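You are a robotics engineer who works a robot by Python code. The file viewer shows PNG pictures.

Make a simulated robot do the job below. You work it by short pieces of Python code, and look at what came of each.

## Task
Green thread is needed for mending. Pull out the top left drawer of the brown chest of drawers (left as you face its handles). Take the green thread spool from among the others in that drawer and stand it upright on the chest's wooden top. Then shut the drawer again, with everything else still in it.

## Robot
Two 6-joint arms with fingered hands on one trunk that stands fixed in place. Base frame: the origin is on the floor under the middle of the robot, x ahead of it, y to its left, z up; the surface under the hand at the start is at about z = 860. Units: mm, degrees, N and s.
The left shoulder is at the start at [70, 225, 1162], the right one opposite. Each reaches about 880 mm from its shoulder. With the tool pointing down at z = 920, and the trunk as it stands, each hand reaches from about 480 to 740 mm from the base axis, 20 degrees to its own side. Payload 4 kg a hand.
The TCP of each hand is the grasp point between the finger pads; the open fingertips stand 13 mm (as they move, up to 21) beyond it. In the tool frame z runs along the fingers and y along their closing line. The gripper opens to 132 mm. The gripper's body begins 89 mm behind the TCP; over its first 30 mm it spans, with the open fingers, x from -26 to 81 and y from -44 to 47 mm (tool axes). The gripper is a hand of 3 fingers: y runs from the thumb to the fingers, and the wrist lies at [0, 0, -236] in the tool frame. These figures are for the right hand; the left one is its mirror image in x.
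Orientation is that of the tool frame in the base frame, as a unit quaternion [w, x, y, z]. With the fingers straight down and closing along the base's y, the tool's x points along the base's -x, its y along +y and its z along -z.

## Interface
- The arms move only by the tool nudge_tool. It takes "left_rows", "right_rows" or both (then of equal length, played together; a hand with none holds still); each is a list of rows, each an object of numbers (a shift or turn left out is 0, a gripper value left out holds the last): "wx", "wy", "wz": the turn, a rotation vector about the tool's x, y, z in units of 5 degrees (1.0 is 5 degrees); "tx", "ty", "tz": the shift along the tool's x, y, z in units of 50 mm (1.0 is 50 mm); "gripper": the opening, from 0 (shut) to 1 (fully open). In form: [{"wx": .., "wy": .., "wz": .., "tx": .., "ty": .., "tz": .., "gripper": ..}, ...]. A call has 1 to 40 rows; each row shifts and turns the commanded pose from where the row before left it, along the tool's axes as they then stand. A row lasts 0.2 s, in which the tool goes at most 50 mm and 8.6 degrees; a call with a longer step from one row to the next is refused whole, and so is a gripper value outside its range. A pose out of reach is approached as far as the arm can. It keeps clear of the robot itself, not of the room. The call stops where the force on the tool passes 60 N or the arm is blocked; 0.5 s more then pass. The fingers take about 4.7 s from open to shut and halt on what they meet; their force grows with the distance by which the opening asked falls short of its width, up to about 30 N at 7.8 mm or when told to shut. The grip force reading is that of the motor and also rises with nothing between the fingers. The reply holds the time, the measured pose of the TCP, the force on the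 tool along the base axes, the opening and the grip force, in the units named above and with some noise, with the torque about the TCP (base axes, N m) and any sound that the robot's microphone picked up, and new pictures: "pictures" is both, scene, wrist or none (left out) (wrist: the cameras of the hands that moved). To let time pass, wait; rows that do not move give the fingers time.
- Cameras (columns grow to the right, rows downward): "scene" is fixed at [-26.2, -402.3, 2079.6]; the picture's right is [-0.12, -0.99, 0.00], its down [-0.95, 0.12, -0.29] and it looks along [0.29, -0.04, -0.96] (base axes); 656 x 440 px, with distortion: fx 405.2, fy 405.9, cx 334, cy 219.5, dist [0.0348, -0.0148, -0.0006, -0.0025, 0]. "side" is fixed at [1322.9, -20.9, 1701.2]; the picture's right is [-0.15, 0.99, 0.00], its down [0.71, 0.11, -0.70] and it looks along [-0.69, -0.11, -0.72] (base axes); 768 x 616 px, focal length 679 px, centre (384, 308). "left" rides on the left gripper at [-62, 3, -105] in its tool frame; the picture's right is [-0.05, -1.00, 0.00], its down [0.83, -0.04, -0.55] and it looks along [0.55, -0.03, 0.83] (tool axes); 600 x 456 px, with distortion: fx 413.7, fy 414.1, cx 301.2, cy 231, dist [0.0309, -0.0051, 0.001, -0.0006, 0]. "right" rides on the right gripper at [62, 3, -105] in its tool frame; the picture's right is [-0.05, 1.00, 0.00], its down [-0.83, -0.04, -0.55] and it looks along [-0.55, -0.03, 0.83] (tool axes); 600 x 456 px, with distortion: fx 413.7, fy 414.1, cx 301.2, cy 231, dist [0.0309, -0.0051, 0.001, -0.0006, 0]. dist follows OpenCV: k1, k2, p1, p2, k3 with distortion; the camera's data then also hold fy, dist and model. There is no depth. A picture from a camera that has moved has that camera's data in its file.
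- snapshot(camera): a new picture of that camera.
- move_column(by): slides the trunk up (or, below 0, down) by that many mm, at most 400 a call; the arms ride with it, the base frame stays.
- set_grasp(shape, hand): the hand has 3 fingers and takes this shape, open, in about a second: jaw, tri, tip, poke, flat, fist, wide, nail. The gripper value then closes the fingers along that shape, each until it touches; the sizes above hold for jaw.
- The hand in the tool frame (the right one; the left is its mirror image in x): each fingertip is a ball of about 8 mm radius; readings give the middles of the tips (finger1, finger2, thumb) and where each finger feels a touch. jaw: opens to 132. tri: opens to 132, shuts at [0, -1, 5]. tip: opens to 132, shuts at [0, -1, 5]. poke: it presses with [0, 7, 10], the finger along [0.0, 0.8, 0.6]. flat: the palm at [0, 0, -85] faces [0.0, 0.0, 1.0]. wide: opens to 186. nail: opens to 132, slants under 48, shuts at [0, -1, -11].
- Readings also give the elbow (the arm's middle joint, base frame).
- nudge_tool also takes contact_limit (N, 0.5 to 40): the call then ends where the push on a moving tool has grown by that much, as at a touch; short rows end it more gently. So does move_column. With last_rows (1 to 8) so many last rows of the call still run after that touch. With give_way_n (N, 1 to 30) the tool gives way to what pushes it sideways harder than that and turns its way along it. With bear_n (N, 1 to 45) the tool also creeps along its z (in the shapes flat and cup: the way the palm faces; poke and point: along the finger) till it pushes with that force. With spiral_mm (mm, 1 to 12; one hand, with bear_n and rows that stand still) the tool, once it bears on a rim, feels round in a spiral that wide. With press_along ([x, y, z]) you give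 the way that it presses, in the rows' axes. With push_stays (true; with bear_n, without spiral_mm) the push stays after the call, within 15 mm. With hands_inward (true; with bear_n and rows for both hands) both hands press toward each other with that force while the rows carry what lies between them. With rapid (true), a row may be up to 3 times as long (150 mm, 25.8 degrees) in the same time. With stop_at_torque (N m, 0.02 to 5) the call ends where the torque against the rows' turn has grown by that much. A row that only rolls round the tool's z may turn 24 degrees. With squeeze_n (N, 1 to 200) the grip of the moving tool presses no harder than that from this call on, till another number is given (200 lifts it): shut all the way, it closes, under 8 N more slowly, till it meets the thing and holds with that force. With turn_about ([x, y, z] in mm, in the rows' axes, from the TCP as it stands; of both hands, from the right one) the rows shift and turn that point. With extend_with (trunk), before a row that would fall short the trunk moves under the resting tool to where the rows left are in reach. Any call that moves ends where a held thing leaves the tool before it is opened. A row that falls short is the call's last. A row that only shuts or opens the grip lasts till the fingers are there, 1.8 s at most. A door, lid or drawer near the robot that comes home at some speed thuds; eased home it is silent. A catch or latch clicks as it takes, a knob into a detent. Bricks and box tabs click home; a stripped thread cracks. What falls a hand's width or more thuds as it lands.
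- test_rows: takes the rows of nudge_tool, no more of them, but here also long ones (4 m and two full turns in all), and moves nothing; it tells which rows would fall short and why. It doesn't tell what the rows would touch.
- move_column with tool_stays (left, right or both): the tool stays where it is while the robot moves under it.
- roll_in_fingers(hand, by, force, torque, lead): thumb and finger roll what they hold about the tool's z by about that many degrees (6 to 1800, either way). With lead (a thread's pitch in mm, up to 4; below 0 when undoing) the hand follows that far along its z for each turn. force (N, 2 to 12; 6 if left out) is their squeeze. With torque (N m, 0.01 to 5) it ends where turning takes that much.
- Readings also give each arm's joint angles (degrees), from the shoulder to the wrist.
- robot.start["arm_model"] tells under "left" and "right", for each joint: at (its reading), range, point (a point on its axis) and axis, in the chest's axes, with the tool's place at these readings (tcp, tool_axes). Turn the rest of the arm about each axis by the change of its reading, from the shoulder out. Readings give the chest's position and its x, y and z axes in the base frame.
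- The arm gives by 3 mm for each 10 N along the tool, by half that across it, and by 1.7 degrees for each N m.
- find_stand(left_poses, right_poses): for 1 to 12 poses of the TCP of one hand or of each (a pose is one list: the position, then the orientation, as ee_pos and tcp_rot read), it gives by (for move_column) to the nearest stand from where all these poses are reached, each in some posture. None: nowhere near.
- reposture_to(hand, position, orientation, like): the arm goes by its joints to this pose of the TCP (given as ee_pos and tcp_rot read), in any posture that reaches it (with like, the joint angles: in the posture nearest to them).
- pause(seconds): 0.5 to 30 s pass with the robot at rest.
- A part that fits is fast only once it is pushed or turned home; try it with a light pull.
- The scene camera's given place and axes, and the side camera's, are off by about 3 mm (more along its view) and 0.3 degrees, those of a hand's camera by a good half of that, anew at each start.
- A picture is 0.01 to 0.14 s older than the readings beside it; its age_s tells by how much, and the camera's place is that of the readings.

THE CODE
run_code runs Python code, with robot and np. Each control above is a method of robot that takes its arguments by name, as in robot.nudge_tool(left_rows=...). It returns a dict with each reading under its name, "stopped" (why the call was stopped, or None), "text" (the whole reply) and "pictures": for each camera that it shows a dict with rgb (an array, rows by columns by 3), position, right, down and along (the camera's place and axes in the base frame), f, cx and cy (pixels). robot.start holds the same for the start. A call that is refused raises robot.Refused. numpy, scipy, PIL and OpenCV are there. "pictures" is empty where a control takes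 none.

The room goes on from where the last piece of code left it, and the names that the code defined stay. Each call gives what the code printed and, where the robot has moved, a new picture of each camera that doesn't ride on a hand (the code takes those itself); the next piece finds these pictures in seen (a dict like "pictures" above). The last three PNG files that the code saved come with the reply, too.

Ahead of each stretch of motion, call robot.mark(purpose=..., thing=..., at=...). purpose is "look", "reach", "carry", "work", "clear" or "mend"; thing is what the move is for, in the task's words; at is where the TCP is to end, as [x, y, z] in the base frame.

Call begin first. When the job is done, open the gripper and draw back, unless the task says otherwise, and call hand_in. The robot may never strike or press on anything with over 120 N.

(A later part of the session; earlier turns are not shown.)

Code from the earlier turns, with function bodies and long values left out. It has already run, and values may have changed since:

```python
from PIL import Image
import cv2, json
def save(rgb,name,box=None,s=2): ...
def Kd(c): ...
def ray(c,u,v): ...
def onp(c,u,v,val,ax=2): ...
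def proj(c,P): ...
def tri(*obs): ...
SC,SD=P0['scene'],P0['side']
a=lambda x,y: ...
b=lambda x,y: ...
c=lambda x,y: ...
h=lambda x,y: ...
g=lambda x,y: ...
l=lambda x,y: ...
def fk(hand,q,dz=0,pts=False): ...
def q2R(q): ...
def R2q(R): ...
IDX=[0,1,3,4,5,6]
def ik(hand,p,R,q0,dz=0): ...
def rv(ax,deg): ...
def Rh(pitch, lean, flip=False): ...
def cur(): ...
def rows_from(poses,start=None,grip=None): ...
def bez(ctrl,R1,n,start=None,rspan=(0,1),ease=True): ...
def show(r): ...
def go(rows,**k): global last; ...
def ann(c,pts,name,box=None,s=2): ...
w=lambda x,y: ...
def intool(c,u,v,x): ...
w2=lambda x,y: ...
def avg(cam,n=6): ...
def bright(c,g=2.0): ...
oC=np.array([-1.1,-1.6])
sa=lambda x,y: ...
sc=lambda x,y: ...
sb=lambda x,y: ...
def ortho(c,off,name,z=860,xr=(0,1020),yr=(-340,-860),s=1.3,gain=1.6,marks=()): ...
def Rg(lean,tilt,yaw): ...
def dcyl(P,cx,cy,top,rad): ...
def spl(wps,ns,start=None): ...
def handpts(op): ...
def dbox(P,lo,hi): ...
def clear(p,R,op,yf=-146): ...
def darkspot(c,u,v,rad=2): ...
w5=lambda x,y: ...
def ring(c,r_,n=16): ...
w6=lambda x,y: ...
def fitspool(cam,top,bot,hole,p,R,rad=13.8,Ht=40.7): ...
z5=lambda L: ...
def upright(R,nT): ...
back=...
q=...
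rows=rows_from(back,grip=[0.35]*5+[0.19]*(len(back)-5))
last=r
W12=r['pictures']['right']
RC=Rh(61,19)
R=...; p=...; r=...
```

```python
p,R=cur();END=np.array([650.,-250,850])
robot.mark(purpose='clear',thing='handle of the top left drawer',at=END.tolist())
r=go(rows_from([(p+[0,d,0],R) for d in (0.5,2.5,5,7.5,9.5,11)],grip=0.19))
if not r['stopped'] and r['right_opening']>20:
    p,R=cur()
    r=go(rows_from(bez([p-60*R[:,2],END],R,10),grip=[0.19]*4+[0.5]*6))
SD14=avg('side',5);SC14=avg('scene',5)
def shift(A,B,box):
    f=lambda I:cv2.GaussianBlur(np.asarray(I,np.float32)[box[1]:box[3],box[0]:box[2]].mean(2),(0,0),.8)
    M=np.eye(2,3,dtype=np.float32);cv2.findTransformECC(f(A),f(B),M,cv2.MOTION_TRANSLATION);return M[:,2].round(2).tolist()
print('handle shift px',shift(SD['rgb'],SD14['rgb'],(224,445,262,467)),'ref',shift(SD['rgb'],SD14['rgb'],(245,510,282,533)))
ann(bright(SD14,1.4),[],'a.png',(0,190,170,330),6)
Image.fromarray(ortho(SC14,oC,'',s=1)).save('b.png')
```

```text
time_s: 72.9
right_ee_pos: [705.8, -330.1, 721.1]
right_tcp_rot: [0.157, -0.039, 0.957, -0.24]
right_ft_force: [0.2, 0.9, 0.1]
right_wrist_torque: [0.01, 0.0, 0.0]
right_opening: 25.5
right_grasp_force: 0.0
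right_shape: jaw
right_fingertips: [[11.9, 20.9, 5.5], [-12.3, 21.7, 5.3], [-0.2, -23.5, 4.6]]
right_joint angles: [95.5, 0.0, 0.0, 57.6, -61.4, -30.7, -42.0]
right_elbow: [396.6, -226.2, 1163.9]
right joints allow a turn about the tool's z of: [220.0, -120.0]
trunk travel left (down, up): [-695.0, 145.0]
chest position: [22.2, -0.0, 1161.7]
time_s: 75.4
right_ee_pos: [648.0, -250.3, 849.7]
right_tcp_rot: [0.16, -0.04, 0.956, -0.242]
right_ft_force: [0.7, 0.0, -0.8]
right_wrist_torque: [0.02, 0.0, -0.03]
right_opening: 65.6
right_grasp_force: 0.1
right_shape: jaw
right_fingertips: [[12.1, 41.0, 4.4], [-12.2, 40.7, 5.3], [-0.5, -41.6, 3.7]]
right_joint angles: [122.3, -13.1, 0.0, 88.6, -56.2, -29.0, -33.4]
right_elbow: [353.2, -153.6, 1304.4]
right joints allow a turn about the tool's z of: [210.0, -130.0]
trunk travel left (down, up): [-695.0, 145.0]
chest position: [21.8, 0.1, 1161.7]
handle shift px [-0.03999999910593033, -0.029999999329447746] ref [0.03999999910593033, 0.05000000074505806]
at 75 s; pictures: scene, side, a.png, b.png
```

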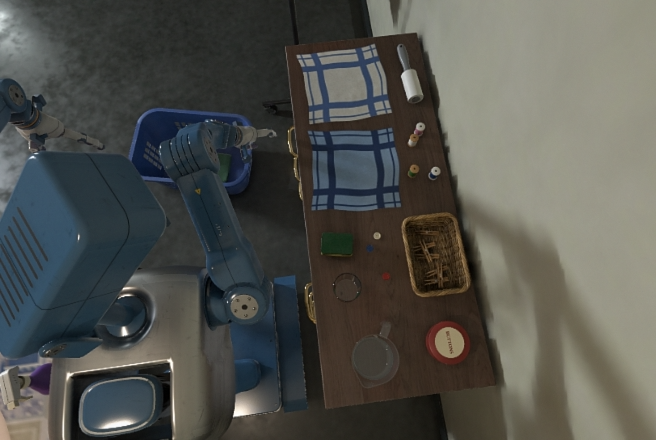

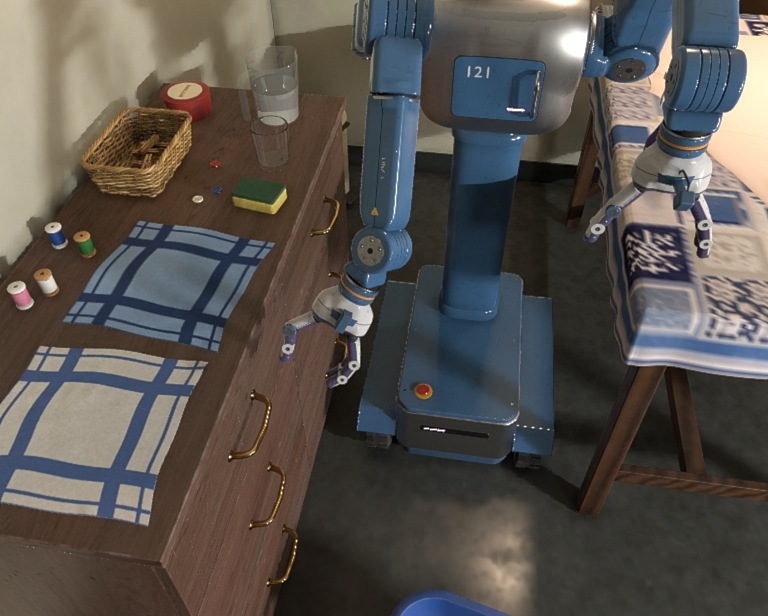

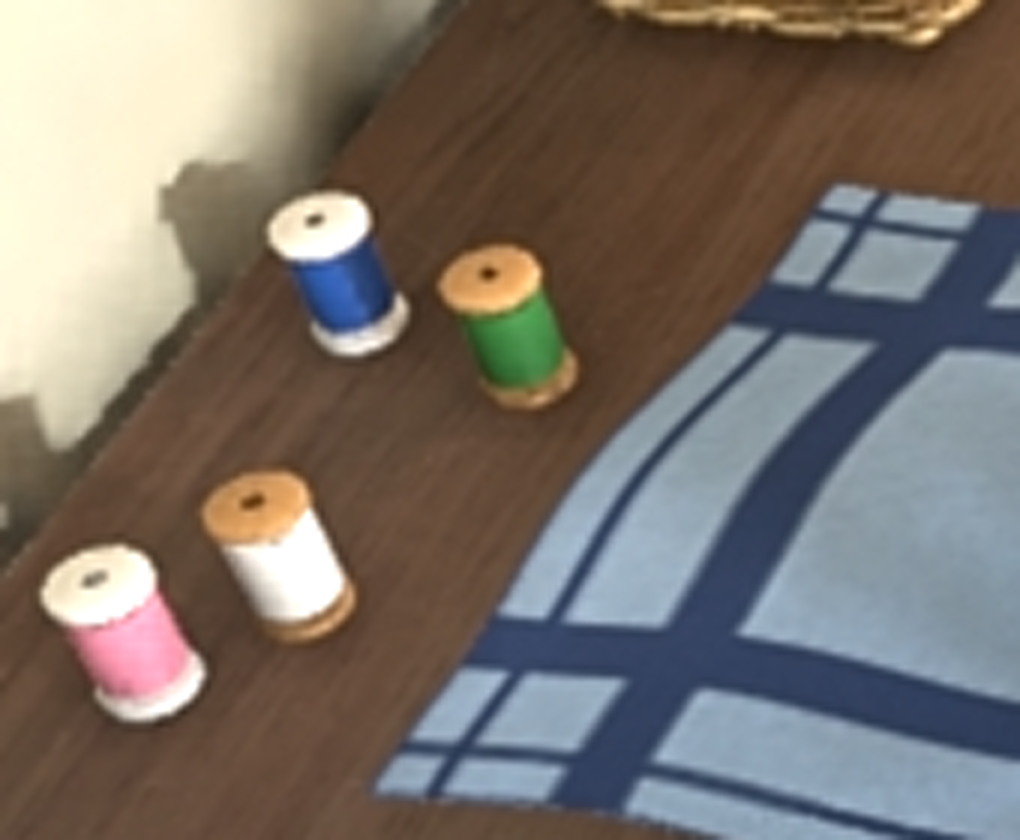

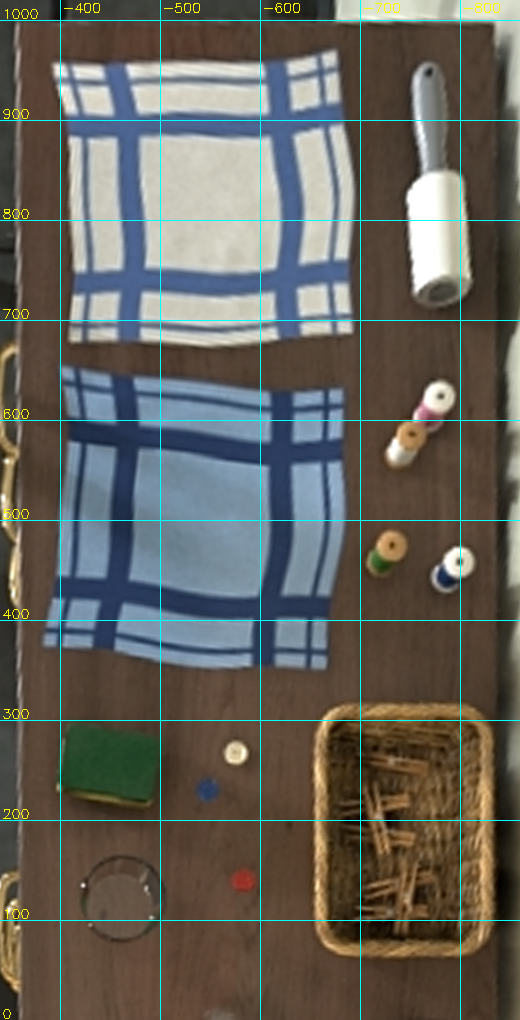

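Request:
hand_in()

```text
Handed in.
```

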